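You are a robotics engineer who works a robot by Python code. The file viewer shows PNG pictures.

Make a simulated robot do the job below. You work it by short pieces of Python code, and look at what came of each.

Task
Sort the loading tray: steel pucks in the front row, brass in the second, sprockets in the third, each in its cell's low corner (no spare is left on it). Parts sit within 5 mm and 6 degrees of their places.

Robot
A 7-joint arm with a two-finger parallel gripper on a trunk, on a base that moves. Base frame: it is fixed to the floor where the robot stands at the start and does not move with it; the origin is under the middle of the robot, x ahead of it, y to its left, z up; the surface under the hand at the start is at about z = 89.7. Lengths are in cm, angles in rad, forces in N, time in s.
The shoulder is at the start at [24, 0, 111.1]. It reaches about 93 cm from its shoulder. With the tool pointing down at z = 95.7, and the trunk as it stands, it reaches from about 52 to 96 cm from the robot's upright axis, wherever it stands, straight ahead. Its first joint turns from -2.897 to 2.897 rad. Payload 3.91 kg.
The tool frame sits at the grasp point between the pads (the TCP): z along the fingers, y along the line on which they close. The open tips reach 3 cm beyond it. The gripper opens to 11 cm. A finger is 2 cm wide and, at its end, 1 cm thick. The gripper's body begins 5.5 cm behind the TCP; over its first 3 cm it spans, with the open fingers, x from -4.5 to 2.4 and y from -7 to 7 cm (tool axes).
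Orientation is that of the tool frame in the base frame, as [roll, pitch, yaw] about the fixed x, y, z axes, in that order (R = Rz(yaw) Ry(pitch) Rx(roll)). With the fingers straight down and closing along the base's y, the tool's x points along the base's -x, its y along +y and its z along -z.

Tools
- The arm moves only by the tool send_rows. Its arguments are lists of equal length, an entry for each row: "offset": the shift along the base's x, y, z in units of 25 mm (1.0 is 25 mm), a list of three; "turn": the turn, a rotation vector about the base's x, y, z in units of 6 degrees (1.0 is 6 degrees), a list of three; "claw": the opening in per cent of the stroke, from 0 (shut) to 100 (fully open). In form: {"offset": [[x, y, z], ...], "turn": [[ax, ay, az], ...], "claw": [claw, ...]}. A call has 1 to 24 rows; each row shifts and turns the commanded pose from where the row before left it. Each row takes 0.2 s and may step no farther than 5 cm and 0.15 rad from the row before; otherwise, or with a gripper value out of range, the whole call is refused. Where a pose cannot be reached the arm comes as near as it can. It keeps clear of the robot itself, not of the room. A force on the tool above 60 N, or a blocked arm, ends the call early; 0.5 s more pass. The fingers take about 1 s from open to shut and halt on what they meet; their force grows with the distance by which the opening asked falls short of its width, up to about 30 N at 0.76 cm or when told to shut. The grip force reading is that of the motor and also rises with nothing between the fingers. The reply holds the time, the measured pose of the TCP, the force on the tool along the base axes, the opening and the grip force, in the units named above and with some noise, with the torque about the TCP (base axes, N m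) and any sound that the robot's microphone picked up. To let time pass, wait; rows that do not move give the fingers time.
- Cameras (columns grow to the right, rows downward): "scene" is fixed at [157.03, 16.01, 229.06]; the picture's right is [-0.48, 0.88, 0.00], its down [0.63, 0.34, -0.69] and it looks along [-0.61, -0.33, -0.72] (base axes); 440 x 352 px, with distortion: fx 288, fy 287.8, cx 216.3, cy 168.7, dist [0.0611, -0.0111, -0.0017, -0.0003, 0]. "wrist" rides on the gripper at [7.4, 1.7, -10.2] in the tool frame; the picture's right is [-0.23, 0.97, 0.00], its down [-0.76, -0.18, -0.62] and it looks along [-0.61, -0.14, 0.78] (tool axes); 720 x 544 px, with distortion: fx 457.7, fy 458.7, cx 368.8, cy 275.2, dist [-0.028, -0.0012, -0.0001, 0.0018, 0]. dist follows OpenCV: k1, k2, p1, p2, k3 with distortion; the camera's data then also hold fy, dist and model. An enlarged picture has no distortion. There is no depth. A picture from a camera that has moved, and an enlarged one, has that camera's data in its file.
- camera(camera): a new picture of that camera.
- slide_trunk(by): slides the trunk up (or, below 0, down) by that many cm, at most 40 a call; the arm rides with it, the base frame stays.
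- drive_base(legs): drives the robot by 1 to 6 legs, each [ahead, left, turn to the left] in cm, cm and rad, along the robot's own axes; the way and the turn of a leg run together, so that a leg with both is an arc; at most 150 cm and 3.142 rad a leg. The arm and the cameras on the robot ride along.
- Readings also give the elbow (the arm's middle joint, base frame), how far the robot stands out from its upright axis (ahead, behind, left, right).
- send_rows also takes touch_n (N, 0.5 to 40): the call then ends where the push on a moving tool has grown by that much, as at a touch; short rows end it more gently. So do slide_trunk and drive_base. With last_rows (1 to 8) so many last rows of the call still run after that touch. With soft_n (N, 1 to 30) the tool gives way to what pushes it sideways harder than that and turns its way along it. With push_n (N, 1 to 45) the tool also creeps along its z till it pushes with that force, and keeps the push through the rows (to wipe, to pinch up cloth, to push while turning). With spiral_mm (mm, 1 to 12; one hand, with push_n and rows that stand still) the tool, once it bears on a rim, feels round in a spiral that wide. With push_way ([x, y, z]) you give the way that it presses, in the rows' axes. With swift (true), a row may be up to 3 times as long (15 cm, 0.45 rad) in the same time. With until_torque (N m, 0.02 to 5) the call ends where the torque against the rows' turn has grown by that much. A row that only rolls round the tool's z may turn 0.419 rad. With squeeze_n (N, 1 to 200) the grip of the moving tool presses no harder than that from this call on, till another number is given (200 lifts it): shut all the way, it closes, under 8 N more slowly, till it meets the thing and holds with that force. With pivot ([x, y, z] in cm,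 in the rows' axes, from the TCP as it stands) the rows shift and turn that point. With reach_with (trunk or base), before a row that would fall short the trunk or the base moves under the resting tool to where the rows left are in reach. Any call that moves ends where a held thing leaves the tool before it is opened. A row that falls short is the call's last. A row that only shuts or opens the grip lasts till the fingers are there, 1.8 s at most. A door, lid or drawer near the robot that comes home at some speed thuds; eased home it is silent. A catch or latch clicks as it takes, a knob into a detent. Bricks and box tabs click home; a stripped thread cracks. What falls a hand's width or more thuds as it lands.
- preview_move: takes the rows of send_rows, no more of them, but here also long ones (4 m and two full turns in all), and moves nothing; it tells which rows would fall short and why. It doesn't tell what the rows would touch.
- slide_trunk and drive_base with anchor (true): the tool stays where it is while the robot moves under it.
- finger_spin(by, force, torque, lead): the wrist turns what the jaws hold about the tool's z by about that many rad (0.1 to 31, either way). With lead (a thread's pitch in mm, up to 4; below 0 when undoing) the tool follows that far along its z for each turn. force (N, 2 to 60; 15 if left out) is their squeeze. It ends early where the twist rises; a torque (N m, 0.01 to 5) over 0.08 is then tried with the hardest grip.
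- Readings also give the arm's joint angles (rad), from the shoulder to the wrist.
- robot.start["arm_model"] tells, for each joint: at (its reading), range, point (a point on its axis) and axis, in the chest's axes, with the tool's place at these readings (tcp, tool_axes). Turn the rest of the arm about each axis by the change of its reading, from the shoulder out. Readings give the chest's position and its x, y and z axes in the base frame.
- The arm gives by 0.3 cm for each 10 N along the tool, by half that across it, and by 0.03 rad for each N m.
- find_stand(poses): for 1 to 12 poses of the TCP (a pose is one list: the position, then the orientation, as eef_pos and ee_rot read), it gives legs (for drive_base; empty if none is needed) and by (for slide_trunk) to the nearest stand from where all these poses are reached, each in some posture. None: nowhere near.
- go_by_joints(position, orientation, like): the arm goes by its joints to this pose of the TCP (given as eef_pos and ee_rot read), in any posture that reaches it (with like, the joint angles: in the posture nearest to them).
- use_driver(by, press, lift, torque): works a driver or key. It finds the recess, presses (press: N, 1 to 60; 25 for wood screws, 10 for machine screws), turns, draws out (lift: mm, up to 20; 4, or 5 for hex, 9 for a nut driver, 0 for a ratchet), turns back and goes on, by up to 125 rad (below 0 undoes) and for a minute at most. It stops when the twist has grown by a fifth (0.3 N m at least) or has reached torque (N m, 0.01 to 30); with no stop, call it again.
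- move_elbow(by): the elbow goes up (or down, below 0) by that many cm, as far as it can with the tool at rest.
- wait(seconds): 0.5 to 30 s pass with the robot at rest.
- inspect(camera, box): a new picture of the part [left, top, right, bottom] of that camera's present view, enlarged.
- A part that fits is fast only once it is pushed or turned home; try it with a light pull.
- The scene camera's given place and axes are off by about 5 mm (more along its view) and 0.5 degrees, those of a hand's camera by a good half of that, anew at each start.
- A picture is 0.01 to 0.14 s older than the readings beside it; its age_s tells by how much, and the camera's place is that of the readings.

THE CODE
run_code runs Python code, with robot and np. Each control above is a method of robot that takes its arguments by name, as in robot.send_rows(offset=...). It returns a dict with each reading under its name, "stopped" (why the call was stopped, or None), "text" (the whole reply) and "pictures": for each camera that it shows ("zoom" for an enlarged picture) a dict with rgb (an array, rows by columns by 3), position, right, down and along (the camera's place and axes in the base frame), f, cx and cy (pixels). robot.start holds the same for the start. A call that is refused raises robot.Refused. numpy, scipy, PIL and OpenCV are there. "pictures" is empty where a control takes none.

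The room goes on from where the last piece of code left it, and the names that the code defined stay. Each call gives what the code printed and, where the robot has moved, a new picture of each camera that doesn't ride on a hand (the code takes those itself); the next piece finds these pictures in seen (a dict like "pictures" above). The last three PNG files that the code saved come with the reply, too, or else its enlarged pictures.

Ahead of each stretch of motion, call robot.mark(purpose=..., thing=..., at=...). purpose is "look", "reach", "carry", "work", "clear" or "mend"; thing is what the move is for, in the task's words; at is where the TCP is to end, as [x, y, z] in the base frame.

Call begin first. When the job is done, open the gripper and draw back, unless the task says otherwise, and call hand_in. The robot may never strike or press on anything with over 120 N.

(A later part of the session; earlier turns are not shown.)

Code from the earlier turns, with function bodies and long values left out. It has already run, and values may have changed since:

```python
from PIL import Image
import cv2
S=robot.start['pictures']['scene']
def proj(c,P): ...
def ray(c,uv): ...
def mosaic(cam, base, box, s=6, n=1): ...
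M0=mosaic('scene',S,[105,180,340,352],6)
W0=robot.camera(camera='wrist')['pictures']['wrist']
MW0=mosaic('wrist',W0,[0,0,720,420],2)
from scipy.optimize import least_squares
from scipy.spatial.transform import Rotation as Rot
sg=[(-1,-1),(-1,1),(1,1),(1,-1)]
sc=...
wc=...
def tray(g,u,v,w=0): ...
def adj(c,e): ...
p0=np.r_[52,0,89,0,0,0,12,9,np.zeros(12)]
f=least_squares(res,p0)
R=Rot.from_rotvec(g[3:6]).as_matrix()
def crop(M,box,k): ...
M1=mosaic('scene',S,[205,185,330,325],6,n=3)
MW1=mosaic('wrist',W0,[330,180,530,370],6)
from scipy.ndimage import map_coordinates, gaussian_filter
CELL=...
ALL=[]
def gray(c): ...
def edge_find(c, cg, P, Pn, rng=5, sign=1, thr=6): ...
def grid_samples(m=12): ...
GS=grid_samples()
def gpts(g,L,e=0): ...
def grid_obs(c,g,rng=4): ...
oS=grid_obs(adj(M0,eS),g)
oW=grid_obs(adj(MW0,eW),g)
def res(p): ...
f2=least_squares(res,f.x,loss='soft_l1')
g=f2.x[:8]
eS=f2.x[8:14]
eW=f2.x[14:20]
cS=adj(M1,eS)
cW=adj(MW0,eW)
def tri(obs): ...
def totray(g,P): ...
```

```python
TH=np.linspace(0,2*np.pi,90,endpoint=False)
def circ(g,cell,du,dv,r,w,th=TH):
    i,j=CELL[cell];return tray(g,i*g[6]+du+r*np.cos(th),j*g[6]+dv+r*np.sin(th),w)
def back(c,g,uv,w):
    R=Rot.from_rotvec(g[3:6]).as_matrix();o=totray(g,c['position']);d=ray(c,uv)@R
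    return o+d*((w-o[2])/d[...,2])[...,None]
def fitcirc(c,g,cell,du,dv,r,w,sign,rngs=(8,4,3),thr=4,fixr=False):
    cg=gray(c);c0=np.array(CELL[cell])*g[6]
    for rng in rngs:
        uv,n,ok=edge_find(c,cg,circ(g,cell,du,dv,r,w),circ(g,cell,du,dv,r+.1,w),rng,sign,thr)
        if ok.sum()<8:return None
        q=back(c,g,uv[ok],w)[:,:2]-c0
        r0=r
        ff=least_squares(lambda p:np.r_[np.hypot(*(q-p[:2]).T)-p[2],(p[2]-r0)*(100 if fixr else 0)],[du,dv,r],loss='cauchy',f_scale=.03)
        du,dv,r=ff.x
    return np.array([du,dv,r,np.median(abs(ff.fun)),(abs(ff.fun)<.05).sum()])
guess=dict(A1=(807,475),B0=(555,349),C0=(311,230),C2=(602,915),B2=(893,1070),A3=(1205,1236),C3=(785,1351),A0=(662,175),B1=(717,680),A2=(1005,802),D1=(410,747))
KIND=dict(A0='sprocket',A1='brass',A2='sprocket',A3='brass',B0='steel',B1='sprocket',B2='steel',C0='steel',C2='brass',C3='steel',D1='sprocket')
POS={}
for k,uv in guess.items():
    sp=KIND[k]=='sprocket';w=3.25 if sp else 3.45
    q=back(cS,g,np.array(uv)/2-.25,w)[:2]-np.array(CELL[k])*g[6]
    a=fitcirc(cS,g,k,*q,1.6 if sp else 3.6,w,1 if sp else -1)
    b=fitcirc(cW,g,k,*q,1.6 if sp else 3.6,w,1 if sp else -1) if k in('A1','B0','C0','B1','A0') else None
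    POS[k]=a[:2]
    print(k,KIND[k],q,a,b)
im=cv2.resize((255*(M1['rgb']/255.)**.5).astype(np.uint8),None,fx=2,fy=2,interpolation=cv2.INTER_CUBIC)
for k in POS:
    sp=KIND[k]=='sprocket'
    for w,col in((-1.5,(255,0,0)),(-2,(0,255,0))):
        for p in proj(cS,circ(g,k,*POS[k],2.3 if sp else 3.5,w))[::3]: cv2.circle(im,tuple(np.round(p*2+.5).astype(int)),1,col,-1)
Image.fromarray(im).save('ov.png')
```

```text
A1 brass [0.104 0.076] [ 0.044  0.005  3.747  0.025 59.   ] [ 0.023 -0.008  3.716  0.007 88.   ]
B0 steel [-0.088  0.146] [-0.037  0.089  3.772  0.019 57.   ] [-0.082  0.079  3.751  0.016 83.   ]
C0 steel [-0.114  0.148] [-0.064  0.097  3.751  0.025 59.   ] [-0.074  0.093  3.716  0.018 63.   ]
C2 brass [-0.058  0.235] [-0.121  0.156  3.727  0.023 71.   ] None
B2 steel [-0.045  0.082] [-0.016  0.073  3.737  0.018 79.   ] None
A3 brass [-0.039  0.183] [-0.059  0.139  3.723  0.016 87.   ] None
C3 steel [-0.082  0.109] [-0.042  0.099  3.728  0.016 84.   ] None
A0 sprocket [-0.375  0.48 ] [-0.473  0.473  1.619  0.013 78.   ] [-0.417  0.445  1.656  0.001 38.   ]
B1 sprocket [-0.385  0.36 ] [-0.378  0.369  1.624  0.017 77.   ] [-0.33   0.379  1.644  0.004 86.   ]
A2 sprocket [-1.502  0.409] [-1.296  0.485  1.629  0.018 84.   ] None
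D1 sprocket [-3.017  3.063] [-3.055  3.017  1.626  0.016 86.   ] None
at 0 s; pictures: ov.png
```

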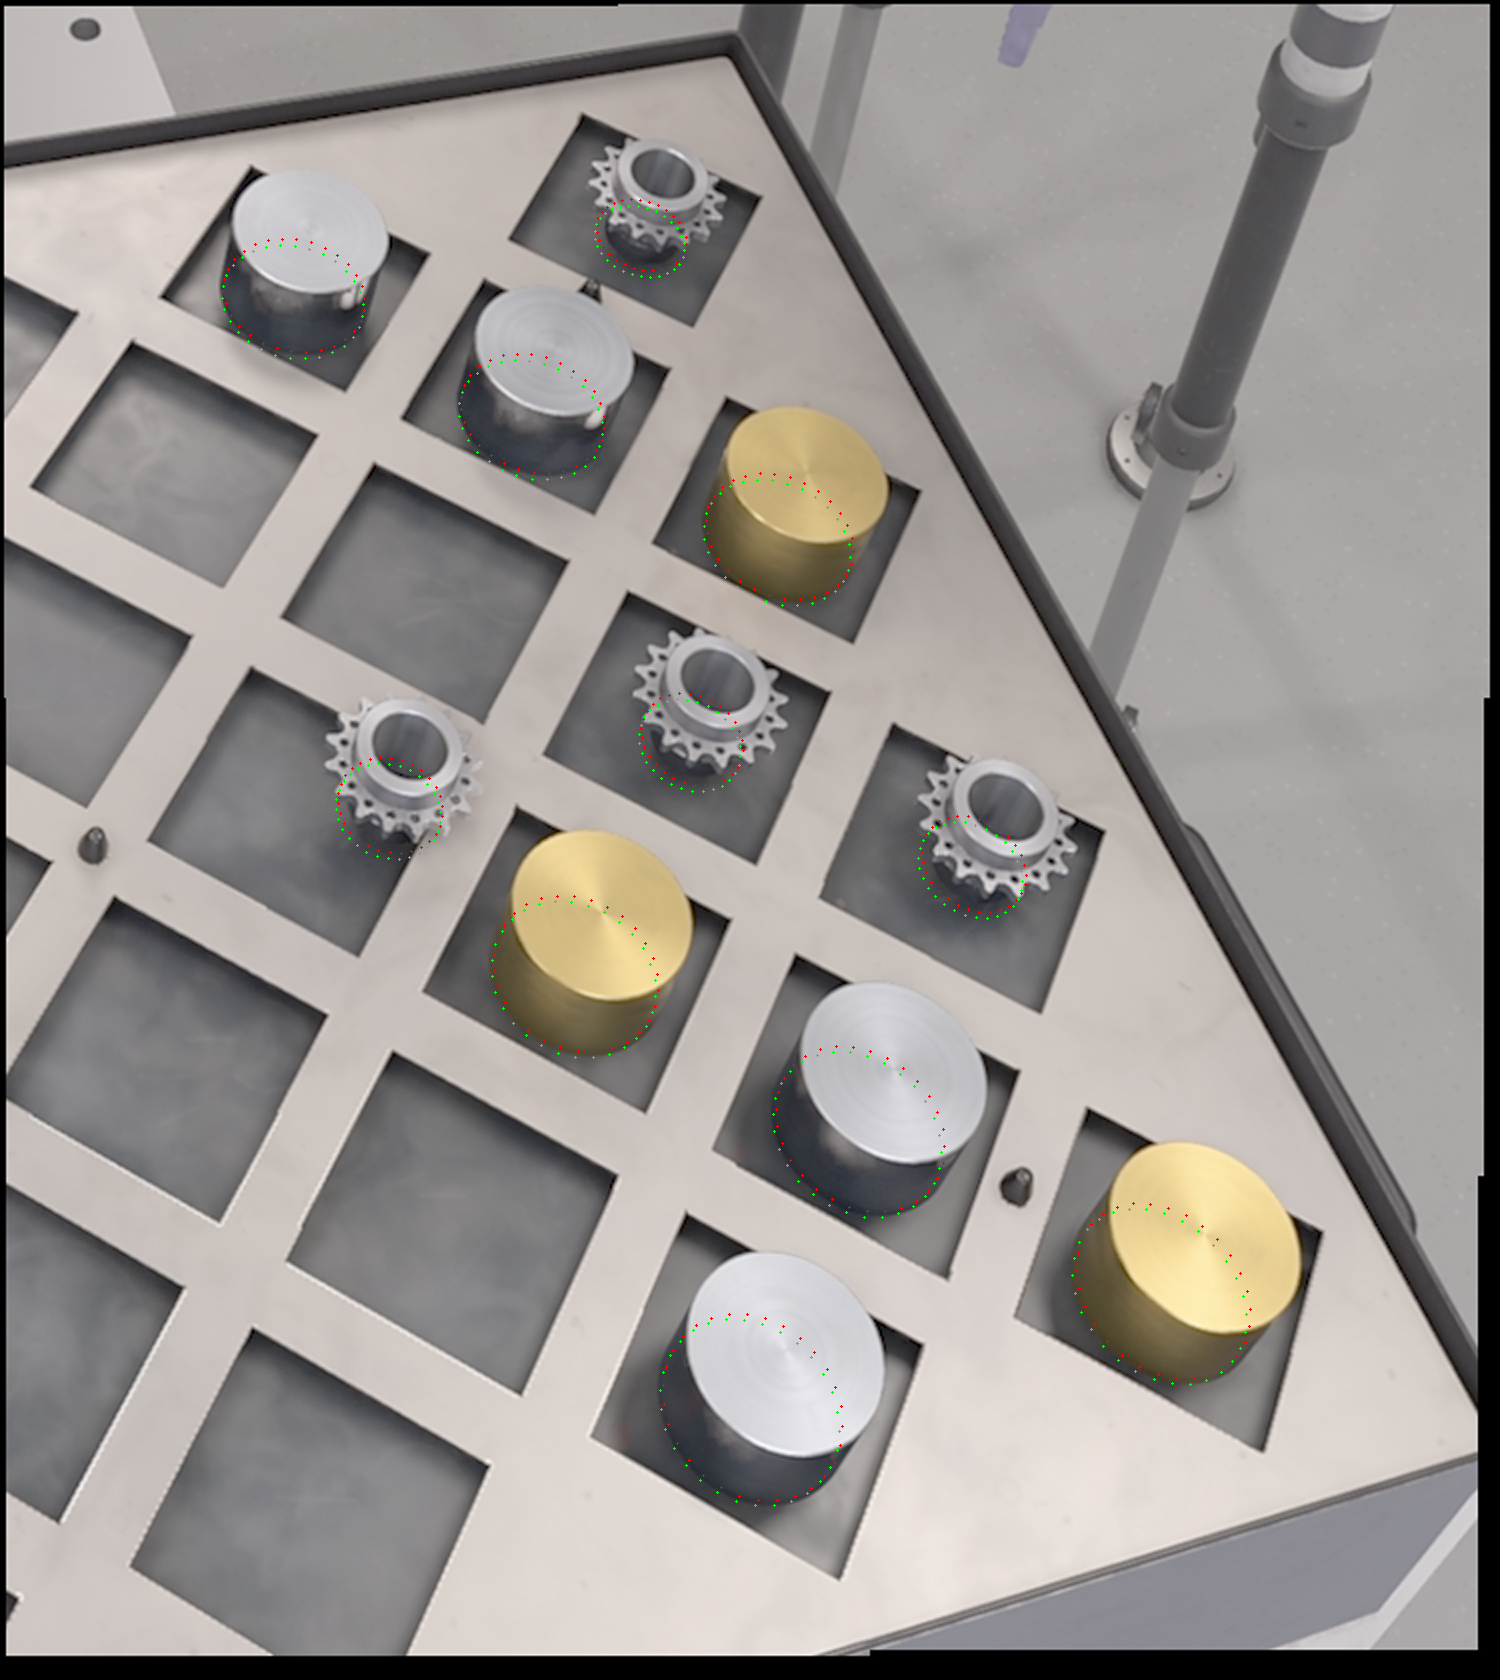

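```python
RT=Rot.from_rotvec(g[3:6]).as_matrix();N=RT[:,2]
def toolR(yaw,g=None):
    R=RT if g is None else Rot.from_rotvec(g[3:6]).as_matrix()
    return R@Rot.from_euler('z',yaw).as_matrix()@np.diag([-1.,1,-1])
def cellP(cell,du,dv,w): 
    i,j=CELL[cell];return tray(g,i*g[6]+du,j*g[6]+dv,w)
def eul(R): return Rot.from_matrix(R).as_euler('xyz')
R0=Rot.from_euler('xyz',robot.start['ee_rot']).as_matrix();P0=np.array(robot.start['eef_pos'])
def prev(poses,P=None,R=None):
    P=P0 if P is None else P;R=R0 if R is None else R
    o=[];t=[]
    for p,r_ in poses:
        o.append(list((p-P)/2.5));t.append(list(Rot.from_matrix(r_@R.T).as_rotvec()/np.radians(6)));P=p;R=r_
    return robot.preview_move(offset=o,turn=t,claw=[100]*len(o))['text']
for yaw in (-45,0,45):
    for k in CELL:
        if k in('D0','D2'):continue
        print(yaw,k,prev([(cellP(k,-1,1,11),toolR(np.radians(yaw))),(cellP(k,-1,1,3.5),toolR(np.radians(yaw)))]))
for yaw in(-45,45):
    ps=[list(cellP(k,-.5,.5,3.6))+list(eul(toolR(np.radians(yaw)))) for k in list(CELL)[:12]]
    print(robot.find_stand(poses=ps)['text'])
    print(robot.find_stand(poses=[ps[i] for i in (2,3,5,6,9,10,11)])['text'])
c0=adj(M0,eS)
for uv in [(968,46),(1362,748),(44,188)]: print(tray(g,*back(c0,g,np.array(uv),1.5)))
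d=ray(c0,np.array([1185,255]));print('foot',c0['position']+d*(1-c0['position'][2])/d[2])
MR=mosaic('scene',S,[255,60,385,260],6);Image.fromarray(MR['rgb']).save('mr.png')
```

```text
-45 A0 would fall short: row 1, 2 (row 1: joint 4 at its end (1 is at the shoulder); short by 0.7 cm and 0.017 rad; the last pose is in reach with the trunk moved by -10.0 cm; with reach_with the robot looks for a place from which the rows are in reach)
-45 A1 every row is in reach
-45 A2 would fall short: row 1, 2 (row 1: joint 6, 7 at its end (1 is at the shoulder); short by 7.8 cm and 0.192 rad; another posture of the arm reaches the last pose; with reach_with the robot looks for a place from which the rows are in reach)
-45 A3 would fall short: row 1, 2 (row 1: joint 6, 7 at its end (1 is at the shoulder); short by 21.1 cm and 0.349 rad; another posture of the arm reaches the last pose; with reach_with the robot looks for a place from which the rows are in reach)
-45 B0 every row is in reach
-45 B1 would fall short: row 1, 2 (row 1: joint 7 at its end (1 is at the shoulder); short by 1.8 cm and 0.052 rad; another posture of the arm reaches the last pose; with reach_with the robot looks for a place from which the rows are in reach)
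-45 B2 would fall short: row 1, 2 (row 1: joint 7 at its end (1 is at the shoulder); short by 13.9 cm and 0.262 rad; another posture of the arm reaches the last pose; with reach_with the robot looks for a place from which the rows are in reach)
-45 C0 every row is in reach
-45 C1 every row is in reach
-45 C2 would fall short: row 1, 2 (row 1: joint 7 at its end (1 is at the shoulder); short by 8.2 cm and 0.192 rad; another posture of the arm reaches the last pose; with reach_with the robot looks for a place from which the rows are in reach)
-45 C3 would fall short: row 1, 2 (row 1: joint 7 at its end (1 is at the shoulder); short by 21.9 cm and 0.332 rad; no clear posture reaches the last pose from here; it does with the base 20.0 cm ahead and 0.0 to the left; with reach_with the robot looks for a place from which the rows are in reach)
-45 D1 would fall short: row 1, 2 (row 1: joint 7 at its end (1 is at the shoulder); short by 3.9 cm and 0.087 rad; another posture of the arm reaches the last pose; with reach_with the robot looks for a place from which the rows are in reach)
0 A0 would fall short: row 1, 2 (row 1: joint 4 at its end (1 is at the shoulder); short by 0.6 cm and 0.0 rad; the last pose is in reach with the trunk moved by -10.0 cm; with reach_with the robot looks for a place from which the rows are in reach)
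0 A1 every row is in reach
0 A2 every row is in reach
0 A3 would fall short: row 1, 2 (row 1: joint 7 at its end (1 is at the shoulder); short by 4.9 cm and 0.017 rad; another posture of the arm reaches the last pose; with reach_with the robot looks for a place from which the rows are in reach)
0 B0 every row is in reach
0 B1 every row is in reach
0 B2 every row is in reach
0 C0 every row is in reach
0 C1 every row is in reach
0 C2 every row is in reach
0 C3 would fall short: row 1, 2 (row 1: joint 7 at its end (1 is at the shoulder); short by 8.4 cm and 0.017 rad; no clear posture reaches the last pose from here; it does with the base 20.0 cm ahead and 0.0 to the left; with reach_with the robot looks for a place from which the rows are in reach)
0 D1 every row is in reach
45 A0 would fall short: row 1, 2 (row 1: joint 4 at its end (1 is at the shoulder); short by 0.6 cm and 0.017 rad; the last pose is in reach with the trunk moved by -10.0 cm; with reach_with the robot looks for a place from which the rows are in reach)
45 A1 every row is in reach
45 A2 every row is in reach
45 A3 every row is in reach
45 B0 every row is in reach
45 B1 every row is in reach
45 B2 every row is in reach
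45 C0 every row is in reach
45 C1 every row is in reach
45 C2 every row is in reach
45 C3 would fall short: row 1, 2 (row 1: the arm is stretched; short by 6.4 cm and 0.105 rad; no clear posture reaches the last pose from here; it does with the base 20.0 cm ahead and 0.0 to the left; with reach_with the robot looks for a place from which the rows are in reach)
45 D1 every row is in reach
legs: [[15.0, 22.5, 0.0]]
by: 0.0
legs: [[22.5, 30.0, 0.0]]
by: 0.0
legs: [[15.0, 22.5, 0.0]]
by: 0.0
legs: [[22.5, 30.0, 0.0]]
by: 0.0
[ 37.312 -12.17   91.106]
[89.192 40.391 90.896]
[102.291 -76.537 102.454]
foot [-16.587  14.975   1.   ]
at 0 s; pictures: scene, mr.png
```

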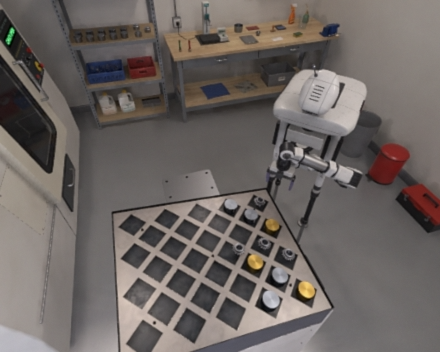

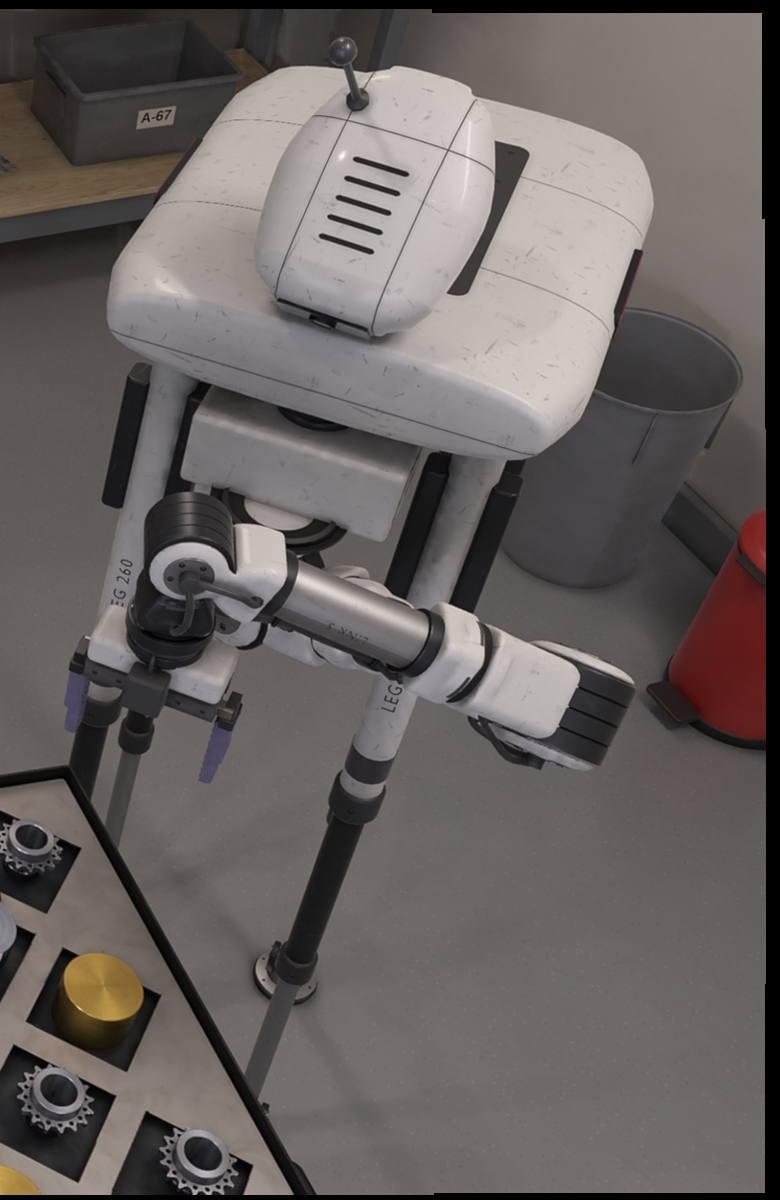

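```python
NEED={k:{'A':'steel','B':'brass','C':'sprocket'}[k[0]] for k in CELL if k[0] in 'ABC'}
best=[]
def rec(empty,left,pos,cost,seq):
    if not left: best.append((cost,seq));return
    if empty not in NEED:return
    for k in left:
        if KIND[k]==NEED[empty]:
            a=cellP(k,0,0,0)[:2];b=cellP(empty,0,0,0)[:2]
            rec(k,left-{k},b,cost+np.linalg.norm(a-pos)+np.linalg.norm(a-b),seq+[(k,empty)])
rec('C1',set(KIND),np.array([70.5,20.5]),0,[])
best.sort();[print(round(c),s) for c,s in best[:5]]
MF=mosaic('wrist',W0,[0,100,720,420],3)
im=(255*(MF['rgb']/255.)**.6).astype(np.uint8).copy()
for y in(-5.5,5.5):
    for x in(-1,0,1):
        for z in(3,2,1,0,-1,-2,-3):
            p=proj(MF,P0+R0@np.array([x,y,z]));cv2.circle(im,tuple(np.round(p).astype(int)),3,(255,0,0) if x else (0,255,0),-1)
Image.fromarray(im[250:950,0:750]).resize((1500,1400)).save('f1.png');Image.fromarray(im[0:700,1500:2160]).resize((1320,1400)).save('f2.png')
# sprocket profile
c=adj(MW1,eW)
for w in(3.25,2.1,2.0,1.9):
    q=back(c,g,np.array([(745,281),(826,295),(888,338),(922,398),(925,467),(897,538),(512,473),(521,541),(560,597),(619,633),(696,645),(535,402),(587,339),(662,296)]),w)[:,:2]-np.array(CELL['B1'])*g[6]
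    ff=least_squares(lambda p:np.hypot(*(q-p[:2]).T)-p[2],[0,0,3]);print(w,ff.x,ff.fun.std())
print('hub',fitcirc(c,g,'B1',-.33,.38,2.3,3.25,-1))
for w in(1.6,1.5,1.4,1.3):
    q=back(c,g,np.array([(738,267),(657,280),(816,280),(507,458)]),w)[:,:2]-np.array(CELL['B1'])*g[6];print(w,np.hypot(*(q-[-.33,.38]).T))
for w in(-.8,-1,-1.2,-1.4):
    print(w,[np.hypot(*(back(cS,g,np.array(uv)/2-.25,w)[:2]-np.array(CELL[k])*g[6]-POS[k])).round(2) for k,uv in[('A3',(1175,1384)),('C3',(762,1503)),('C2',(582,1054)),('A1',(788,601)),('B0',(540,473))]],np.hypot(*(back(cW,g,np.array([838,161]),w)[:2]-np.array(CELL['A1'])*g[6]-POS['A1'])))
```

```text
436 [('A0', 'C1'), ('B0', 'A0'), ('A1', 'B0'), ('C0', 'A1'), ('B1', 'C0'), ('C2', 'B1'), ('A2', 'C2'), ('B2', 'A2'), ('A3', 'B2'), ('C3', 'A3'), ('D1', 'C3')]
452 [('B1', 'C1'), ('A1', 'B1'), ('C0', 'A1'), ('A0', 'C0'), ('B0', 'A0'), ('C2', 'B0'), ('A2', 'C2'), ('B2', 'A2'), ('A3', 'B2'), ('C3', 'A3'), ('D1', 'C3')]
459 [('A0', 'C1'), ('B0', 'A0'), ('A1', 'B0'), ('C0', 'A1'), ('A2', 'C0'), ('B2', 'A2'), ('A3', 'B2'), ('C3', 'A3'), ('B1', 'C3'), ('C2', 'B1'), ('D1', 'C2')]
466 [('A2', 'C1'), ('B2', 'A2'), ('A3', 'B2'), ('C3', 'A3'), ('B1', 'C3'), ('C2', 'B1'), ('A0', 'C2'), ('B0', 'A0'), ('A1', 'B0'), ('C0', 'A1'), ('D1', 'C0')]
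470 [('A2', 'C1'), ('C0', 'A2'), ('A0', 'C0'), ('B0', 'A0'), ('A1', 'B0'), ('B2', 'A1'), ('A3', 'B2'), ('C3', 'A3'), ('B1', 'C3'), ('C2', 'B1'), ('D1', 'C2')]
3.25 [-1.131  0.237  3.341] 0.009443886724424705
2.1 [-0.387  0.386  3.445] 0.009737088480365329
2.0 [-0.322  0.399  3.454] 0.00976258428522968
1.9 [-0.258  0.412  3.463] 0.00978808009009396
hub [-0.294  0.392  2.265  0.003 91.   ]
1.6 [3.504 3.535 3.501 3.453]
1.5 [3.454 3.48  3.467 3.433]
1.4 [3.405 3.424 3.433 3.413]
1.3 [3.356 3.368 3.4   3.395]
-0.8 [np.float64(4.08), np.float64(3.89), np.float64(4.0), np.float64(4.11), np.float64(4.02)] 3.8686925345252416
-1 [np.float64(3.99), np.float64(3.81), np.float64(3.89), np.float64(3.97), np.float64(3.88)] 3.8330660045639076
-1.2 [np.float64(3.89), np.float64(3.73), np.float64(3.79), np.float64(3.83), np.float64(3.73)] 3.7977220263248705
-1.4 [np.float64(3.8), np.float64(3.65), np.float64(3.68), np.float64(3.69), np.float64(3.58)] 3.7626685621191807
at 0 s; pictures: f1.png, f2.png
```

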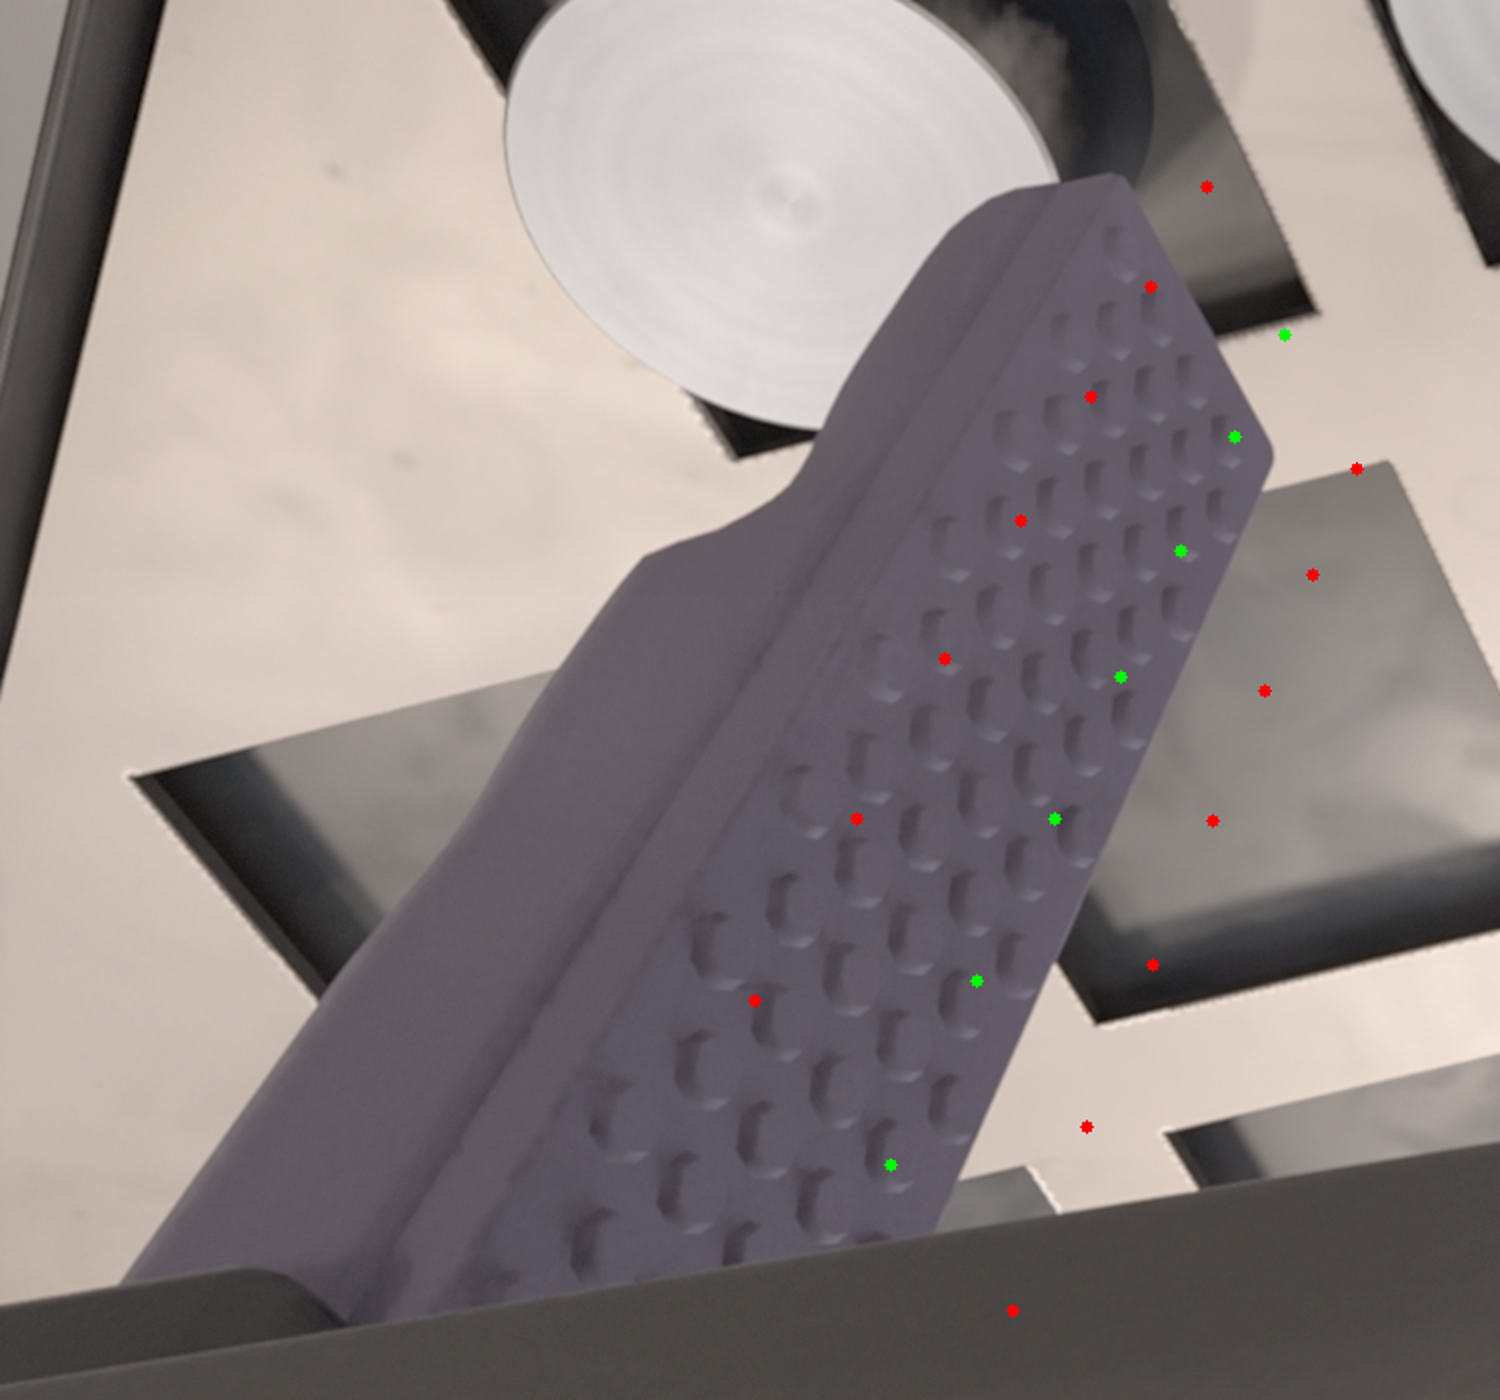

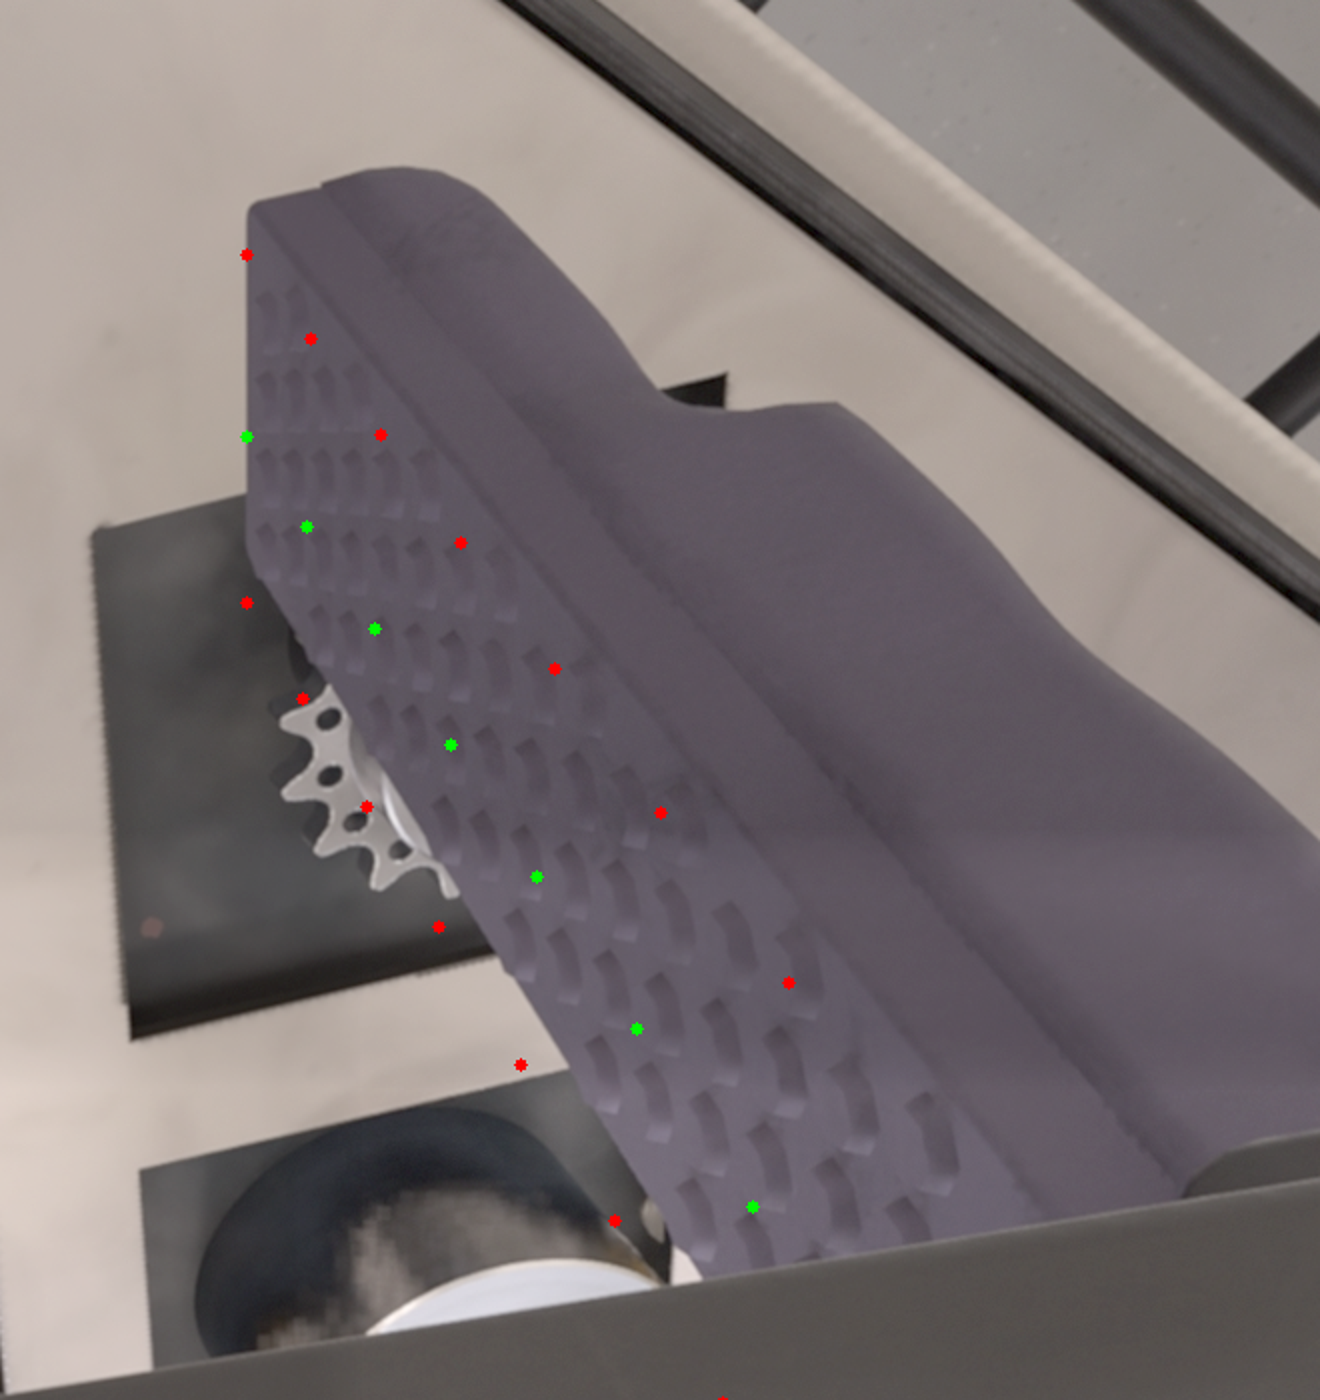

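```python
def toolcam(c,P,R):
    d=dict(c);d['position']=R.T@(np.asarray(c['position'])-P)
    for k in('right','down','along'):d[k]=R.T@np.asarray(c[k])
    return d
TC=toolcam(W0,P0,R0);print({k:TC[k] for k in('position','right','down','along')})
def camR(c):
    A=np.stack([c['right'],c['down'],c['along']],1);U,_,Vt=np.linalg.svd(A);return U@Vt
def madj(c,m):
    # mount error in the camera's own axes
    A=camR(c);return adj(c,np.r_[A@m[:3],A@m[3:6]])
F1=lambda u,v:np.array([(u+.5)/2-.5,(v+.5)/2-.5+250]);F2=lambda u,v:np.array([(u+.5)/2-.5+1500,(v+.5)/2-.5])
def fres(m,q):
    c=madj(MF,m);hw,hy,tz=1+q[0],5.495+q[1],3+q[2];T=lambda x,y,z:proj(c,P0+R0@np.array([x,y,z]))
    o=list(T(hw,-hy,tz)-F1(1122,170))+list(T(-hw,-hy,tz)-F1(1277,455))+list(T(hw,hy,tz)-F2(247,200))+list(T(-hw,hy,tz)-F2(247,560))
    for x,y,uv in[(-hw,-hy,F1(935,1232)),(hw,-hy,F1(430,1305)),(-hw,hy,F2(706,1277)),(hw,hy,F2(1045,1215))]:
        a,b=T(x,y,3),T(x,y,-3);t=(b-a)/np.linalg.norm(b-a);d=uv-a;o.append((t[0]*d[1]-t[1]*d[0])/2)
    return np.r_[np.array(o)/1.5,q/.04]
ff=least_squares(lambda p:np.r_[fres(p[:6],p[6:]),p[:3]/.3,p[3:6]/.005],np.zeros(9));print(ff.x,ff.fun)
def res(p):
    g=p[:8]
    out=[((proj(adj(M0,p[8:14]),gpts(g,oS[0]))-oS[1])*oS[2]).sum(1),((proj(madj(MW0,p[14:20]),gpts(g,oW[0]))-oW[1])*oW[2]).sum(1)]
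    out+=[p[8:11]/.5,p[11:14]/.008,p[14:17]/.3,p[17:20]/.005,fres(p[14:20],p[20:23])]
    return np.concatenate(out)
f3=least_squares(res,np.r_[f2.x[:14],ff.x],loss='soft_l1');print(f3.x)
g=f3.x[:8];eS=f3.x[8:14];mW=f3.x[14:20];RT=Rot.from_rotvec(g[3:6]).as_matrix();N=RT[:,2];print(RT,np.degrees(np.arccos(N[2])))
print('mount err in tool axes',R0.T@camR(W0)@mW[:3],R0.T@camR(W0)@mW[3:])
```

```text
{'position': array([  7.421,   1.72 , -10.151]), 'right': array([-0.226,  0.974,  0.   ]), 'down': array([-0.762, -0.177, -0.623]), 'along': array([-0.606, -0.141,  0.782])}
[ 0.211  0.128  0.582  0.003  0.001  0.005 -0.026  0.03  -0.007] [-0.636 -0.447  0.694  0.127  0.068  0.614  0.305 -0.633 -0.219  0.341 -1.382  0.507 -0.643  0.762 -0.167  0.703  0.425  1.939  0.637  0.117  0.995]
[ 51.318 -11.971  90.373  -0.088  -0.086   0.004  12.89   10.045   0.286   0.124  -0.36   -0.001   0.008  -0.003   0.195   0.083   0.598   0.      0.002
   0.005  -0.023   0.025  -0.005]
[[ 0.996 -0.    -0.086]
 [ 0.008  0.996  0.087]
 [ 0.085 -0.088  0.992]] 7.032790075481789
mount err in tool axes [-0.47   0.091  0.416] [-0.005 -0.001  0.003]
at 0 s; pictures: none, as the robot has not moved
```

```python
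robot.mark(purpose='reach',thing='loading tray (stand from which all cells are in reach)',at=[68.5,20.5,119.9])
r=robot.drive_base(legs=[[13.0,22.5,0.0]]);print(r['text'])
P1=np.array(r['eef_pos']);R1=Rot.from_euler('xyz',r['ee_rot']).as_matrix()
SEQ=best[0][1]
RG=toolR(np.radians(45))
ps=[]
for a,b in SEQ[:6]: ps+=[(cellP(a,*POS[a],3.6),RG),(cellP(a,*POS[a],11),RG),(cellP(b,-2,2,11),RG),(cellP(b,-2,2,3.6),RG)]
print(prev(ps,P1,R1))
ps=[]
for a,b in SEQ[5:]: ps+=[(cellP(a,*POS[a],3.6),RG),(cellP(a,*POS[a],11),RG),(cellP(b,-2,2,11),RG),(cellP(b,-2,2,3.6),RG)]
print(prev(ps,P1,R1))
W1=robot.camera(camera='wrist')['pictures']['wrist']
MWb=mosaic('wrist',W1,[0,0,720,420],2);Image.fromarray(MWb['rgb']).save('w.png')
```

```text
t: 2.3
eef_pos: [68.45, 21.24, 119.86]
ee_rot: [-3.139, 0.0, 3.141]
ft_force: [0.0, 0.4, -0.5]
ft_torque: [-0.03, -0.02, -0.01]
finger_gap: 10.99
grasp_force: 0.0
joint angles: [-1.08, 1.913, 0.89, 2.059, 0.906, 1.944, 1.909]
elbow: [54.78, 51.28, 125.0]
trunk travel left (down, up): [-62.6, 5.7]
robot x, y, heading: [13.03, 23.47, 0.002]
stands out: [60.2, 34.0, 34.7, 34.0]
chest position: [26.95, 23.21, 111.07]
chest axes: [[1.0, 0.0001, -0.0001], [-0.0001, 1.0, -0.001], [0.0001, 0.001, 1.0]]
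every row is in reach
every row is in reach
at 2 s; pictures: scene, w.png
```

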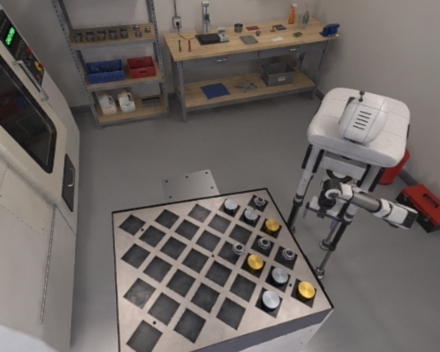

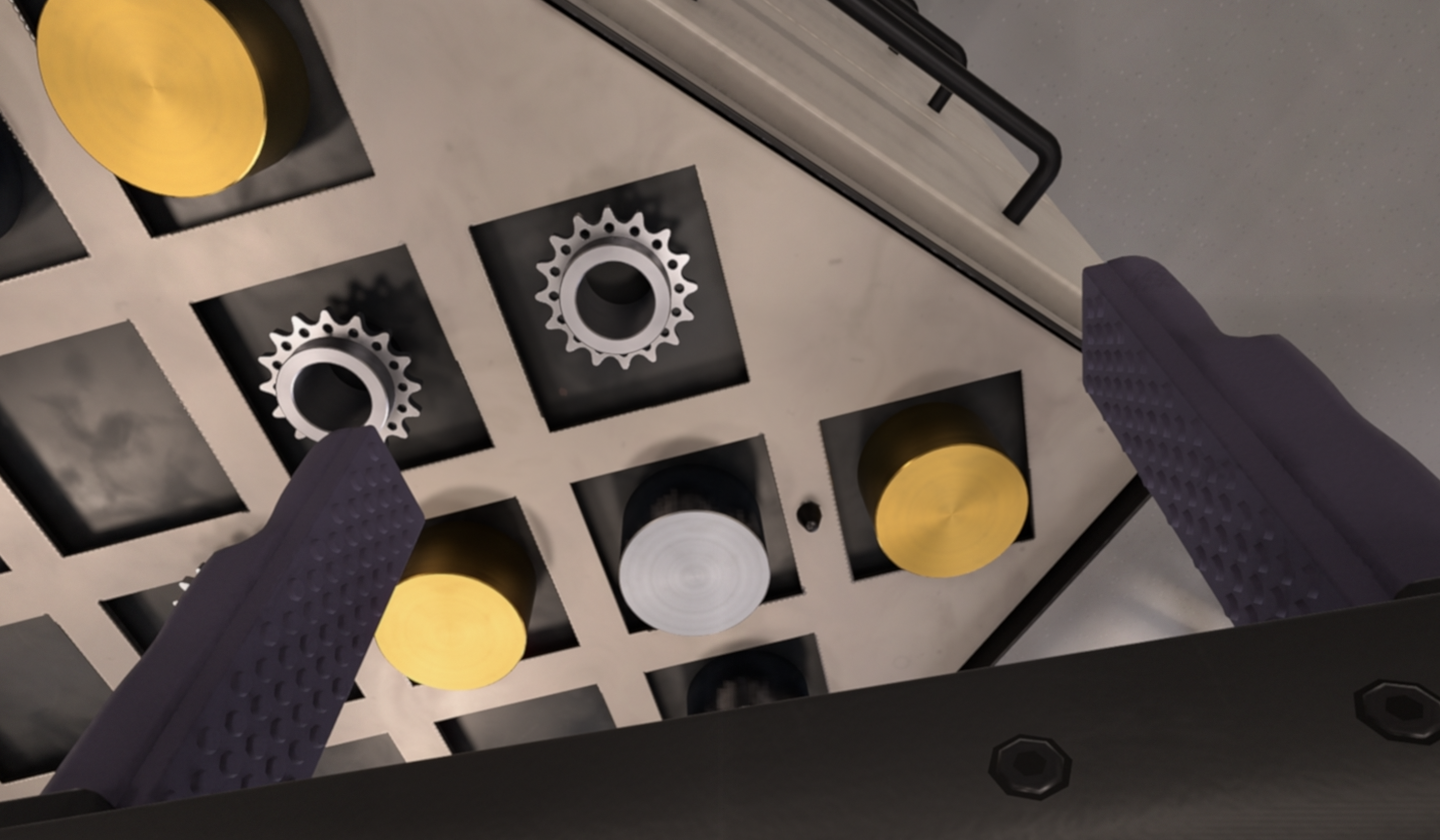

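```python
def pose(r): return np.array(r['eef_pos']),Rot.from_euler('xyz',r['ee_rot']).as_matrix()
def locate(M,P,verbose=True):
    # camera pose against the tray model; returns the corrected camera and the shift (model - reading) at the TCP
    c0=madj(M,mW);gray(c0);e=np.zeros(6)
    for rng in(14,6,3):
        o=grid_obs(adj(c0,e),g,rng)
        ff=least_squares(lambda e:np.r_[((proj(adj(c0,e),gpts(g,o[0]))-o[1])*o[2]).sum(1),e[:3]/.3,e[3:]/.005],e,loss='cauchy',f_scale=1.0 if rng<10 else 3)
        e=ff.x
    d=e[:3]+np.cross(e[3:],P-c0['position'])
    if verbose:print('grid n',len(o[0]),'med',np.median(abs(ff.fun)).round(2),'e',e,'shift at TCP',d)
    return adj(c0,e),d
GS=grid_samples(24)
cb,d=locate(MWb,P1)
for k in('A1','B1','A2','B2','A3','C2'):
    sp=KIND[k]=='sprocket';print(k,POS[k],fitcirc(cb,g,k,*POS[k],1.63 if sp else 3.72,3.25 if sp else 3.45,1 if sp else -1))
ST=dict(P=P1.copy(),R=R1.copy(),claw=100.,r=r)
def smooth_path(pts,rad):
    pts=[np.array(p,float) for p in pts];out=[pts[0]]
    if np.isscalar(rad):rad=[(rad,rad)]*(len(pts)-2)
    for i in range(1,len(pts)-1):
        a,b,c=pts[i-1:i+2];la,lb=np.linalg.norm(a-b),np.linalg.norm(c-b)
        ra=min(rad[i-1][0],la*(1 if i==1 else .5));rb=min(rad[i-1][1],lb*(1 if i==len(pts)-2 else .5))
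        p,q=b+(a-b)/la*ra,b+(c-b)/lb*rb
        for t in np.linspace(0,1,20):out.append((1-t)**2*p+2*t*(1-t)*b+t*t*q)
    out.append(pts[-1]);out=np.array(out)
    s=np.r_[0,np.cumsum(np.linalg.norm(np.diff(out,axis=0),axis=1)+1e-9)]
    ss=np.linspace(0,s[-1],400);return np.stack([np.interp(ss,s,out[:,k]) for k in range(3)],1),ss
def plan(pts,R=None,claw=None,v=18,acc=30,dec=20,rad=3,cl=(0.,1.),rt=(0.,1.),nmin=1):
    X,s=smooth_path([ST['P']]+list(pts),rad);L=s[-1]
    sm=(s[1:]+s[:-1])/2;vv=np.minimum(v,np.minimum(np.sqrt(2*acc*sm),np.sqrt(2*dec*(L-sm))))
    t=np.r_[0,np.cumsum(np.diff(s)/vv)];n=max(nmin,int(np.ceil(t[-1]/.2)))
    si=np.interp(np.linspace(0,t[-1],n+1),t,s);Pp=np.stack([np.interp(si,s,X[:,k]) for k in range(3)],1)
    R=ST['R'] if R is None else R;claw=ST['claw'] if claw is None else claw
    rv=Rot.from_matrix(R@ST['R'].T).as_rotvec();fr=np.clip((si/L-rt[0])/(rt[1]-rt[0]),0,1);fc=np.clip((si/L-cl[0])/(cl[1]-cl[0]),0,1)
    return dict(offset=(np.diff(Pp,axis=0)/2.5).tolist(),turn=(np.diff(fr)[:,None]*rv/np.radians(6)).tolist(),claw=(ST['claw']+(claw-ST['claw'])*fc[1:]).tolist()),Pp,R,claw
def rep(r):
    P,R=pose(r)
    print('t',r['t'],'stop',r['stopped'],'P',P,'meas-cmd(tray)',(P-ST['P'])@RT,'rot',Rot.from_matrix(R@ST['R'].T).as_rotvec(),'F',r['ft_force'],'T',r['ft_torque'],'gap',r['finger_gap'],r['grasp_force'],'q',r['joint angles'])
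    ex=[l for l in r['text'].split('\n') if l.split(':')[0] not in('t','eef_pos','ee_rot','ft_force','ft_torque','finger_gap','grasp_force','joint angles','elbow','trunk travel left (down, up)','robot x, y, heading','stands out','chest position','chest axes')]
    if ex:print(ex)
def go(pts,R=None,claw=None,kw={},**k):
    rows,Pp,R,claw=plan(pts,R,claw,**k)
    pv=robot.preview_move(**rows)['text']
    if 'every row' not in pv: raise RuntimeError(pv)
    r=robot.send_rows(**rows,**kw);ST.update(P=Pp[-1],R=R,claw=claw,r=r);rep(r);return r
def grip(claw,**kw):
    r=robot.send_rows(offset=[[0,0,0]],turn=[[0,0,0]],claw=[claw],**kw);ST.update(claw=claw,r=r);rep(r);return r
def look(fn='w.png'):
    W=robot.camera(camera='wrist')['pictures']['wrist'];M=mosaic('wrist',W,[0,0,720,420],2)
    if fn:Image.fromarray(M['rgb']).resize((960,560),Image.LANCZOS).save(fn)
    return locate(M,pose(ST['r'])[0])
GW=dict(sprocket=5.25,steel=3.6,brass=3.6);OPEN=dict(sprocket=60.,steel=86.,brass=86.)
robot.mark(purpose='reach',thing='sprocket',at=cellP('A0',*POS['A0'],5.25).round(1).tolist())
r=go([cellP('A0',*POS['A0'],15),cellP('A0',*POS['A0'],9)],RG,60,v=22,rad=[(20,6)],rt=(0,.9))
c,d=look()
print(fitcirc(c,g,'A0',*POS['A0'],1.63,3.25,1,rngs=(14,6,3)),fitcirc(c,g,'A0',*POS['A0'],2.26,3.25,-1,rngs=(10,6,3)))
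```

```text
grid n 679 med 0.32 e [ 0.05  -0.094 -0.025 -0.001  0.003 -0.001] shift at TCP [ 0.016 -0.109 -0.047]
A1 [0.044 0.005] [ 0.029 -0.04   3.692  0.013 52.   ]
B1 [-0.378  0.369] [-0.344  0.341  1.642  0.008 77.   ]
A2 [-1.296  0.485] [-1.267  0.476  1.65   0.005 91.   ]
B2 [-0.016  0.073] [-0.119  0.062  3.731  0.023 82.   ]
A3 [-0.059  0.139] [-0.08   0.109  3.727  0.014 76.   ]
C2 [-0.121  0.156] [-0.149  0.159  3.684  0.013 45.   ]
t 5.7 stop None P [ 49.91 -10.87  99.17] meas-cmd(tray) [-0.17  -0.148 -0.052] rot [-0.002 -0.004 -0.003] F [0.4, 0.7, 0.2] T [0.02, -0.02, -0.02] gap 6.82 0.2 q [0.03, 1.834, 1.414, 2.325, 1.398, 1.503, -0.017]
["joints allow a turn about the tool's z of: [2.967, -2.967]"]
grid n 202 med 0.35 e [ 0.015 -0.238  0.028 -0.002  0.003  0.   ] shift at TCP [-0.012 -0.26   0.002]
[-0.401  0.474  1.68   0.001 72.   ] [-0.405  0.471  2.265  0.004 78.   ]
at 6 s; pictures: scene, w.png
```

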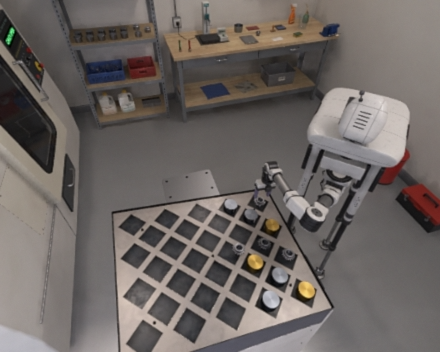

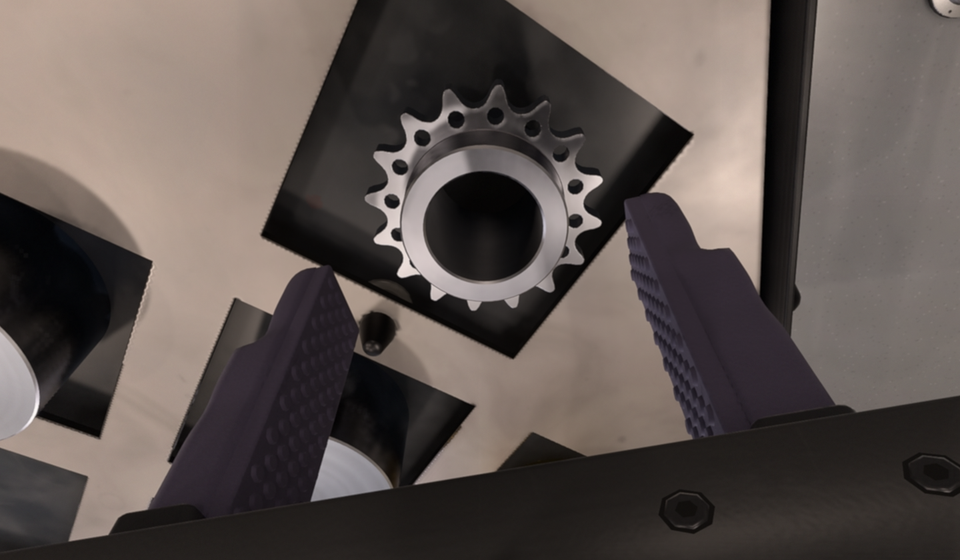

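```python
DD=d.copy()
def sync(d=None):
    global DD
    if d is not None: DD=d.copy()
    ST['P']=pose(ST['r'])[0]+DD
sync(d);POS['A0']=np.array([-.403,.472])
r=go([cellP('A0',*POS['A0'],5.27)],v=8,dec=10)
r=grip(0)
c,d=look()
def rel(cell,P): return totray(g,P)-np.r_[np.array(CELL[cell])*g[6],0]
print('tcp',rel('A0',pose(r)[0]+d))
print(fitcirc(c,g,'A0',*POS['A0'],1.66,3.25,1,rngs=(14,6,3)),fitcirc(c,g,'A0',*POS['A0'],2.26,3.25,-1,rngs=(10,6,3)))
```

```text
t 7.0 stop None P [ 50.58 -10.64  95.62] meas-cmd(tray) [0.126 0.393 0.117] rot [-0.002 -0.004 -0.003] F [-0.3, -0.4, -0.6] T [0.01, -0.01, 0.0] gap 6.82 0.0 q [0.026, 1.798, 1.51, 2.342, 1.491, 1.459, -0.021]
["joints allow a turn about the tool's z of: [2.967, -2.967]"]
t 8.1 stop None P [ 50.59 -10.65  95.62] meas-cmd(tray) [0.136 0.383 0.115] rot [ 0.001 -0.003  0.002] F [0.6, 0.3, -0.3] T [0.03, 0.03, 0.01] gap 4.56 30.2 q [0.026, 1.798, 1.51, 2.34, 1.489, 1.459, -0.026]
['mean force: [-0.08, -0.16, 0.15]', "joints allow a turn about the tool's z of: [2.967, -2.967]"]
grid n 129 med 0.48 e [-0.05  -0.154 -0.016  0.    -0.     0.   ] shift at TCP [-0.051 -0.152 -0.015]
tcp [-0.32   0.705  5.361]
[-0.497  0.475  1.62   0.007 89.   ] [-0.493  0.485  2.31   0.004 66.   ]
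at 8 s; pictures: scene, w.png
```

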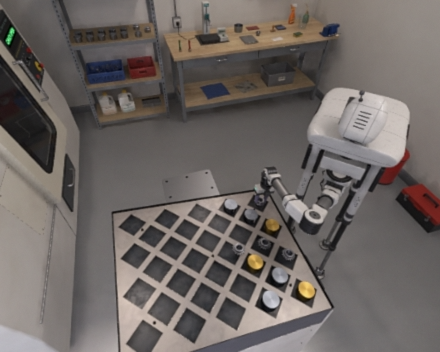

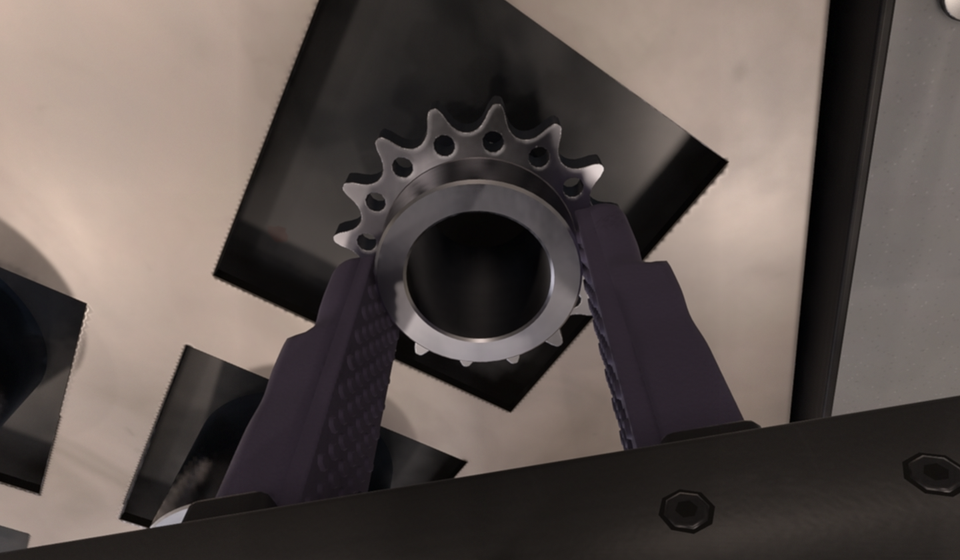

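```python
TOP=dict(sprocket=3.25,steel=3.45,brass=3.45);SEAT=dict(sprocket=3.02,steel=1.26,brass=1.26)
def part(c,cell,kind,uv,w):
    if kind=='sprocket': return fitcirc(c,g,cell,*uv,1.64,w,1,rngs=(14,6,3))
    return fitcirc(c,g,cell,*uv,3.73,w,-1,rngs=(14,6,3),thr=2.5)
H=dict(kind='sprocket',src='A0',dst='C1',off=np.array([-0.32+.495,.705-.48]),w=5.36)
def carry(clr=.35,hov=2.0,lift=8.5):
    k=H['kind'];s=SEAT[k]-clr;o=H['off'];sync()
    robot.mark(purpose='carry',thing=k+(' puck' if k!='sprocket' else ''),at=cellP(H['dst'],-SEAT[k]+o[0],SEAT[k]+o[1],H['w']).round(1).tolist())
    sag=H.get('sag',0)
    B=cellP(H['dst'],-s+o[0],s+o[1],H['w']+sag)
    r=go([ST['P']+N*(lift+sag),B+N*lift,B+N*hov],v=18,acc=25,dec=18,rad=[(3.5,6),(6,3.5)])
    c,d=look();sync(d);t=rel(H['dst'],ST['P'])
    p=part(c,H['dst'],k,t[:2]-o,TOP[k]+t[2]-H['w'])
    print('tcp',t,'part',p,'off now',None if p is None else t[:2]-p[:2],'was',o);H['c']=c;H['t']=t;H['p']=p
sync(d);carry()
```

```text
t 11.4 stop None P [74.02 -8.18 99.58] meas-cmd(tray) [0.148 0.072 0.163] rot [-0.  0.  0.] F [-0.2, -0.4, -1.7] T [0.0, -0.02, 0.03] gap 4.56 29.7 q [-0.279, 1.705, 1.433, 1.925, 1.489, 1.574, 0.693]
["joints allow a turn about the tool's z of: [2.269, -3.665]"]
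grid n 211 med 0.49 e [ 0.151 -0.121  0.02  -0.003  0.002  0.001] shift at TCP [ 0.13  -0.139 -0.001]
tcp [-2.218  2.829  7.499] part [-2.548  2.662  1.616  0.005 91.   ] off now [0.33  0.167] was [0.175 0.225]
at 11 s; pictures: scene, w.png
```

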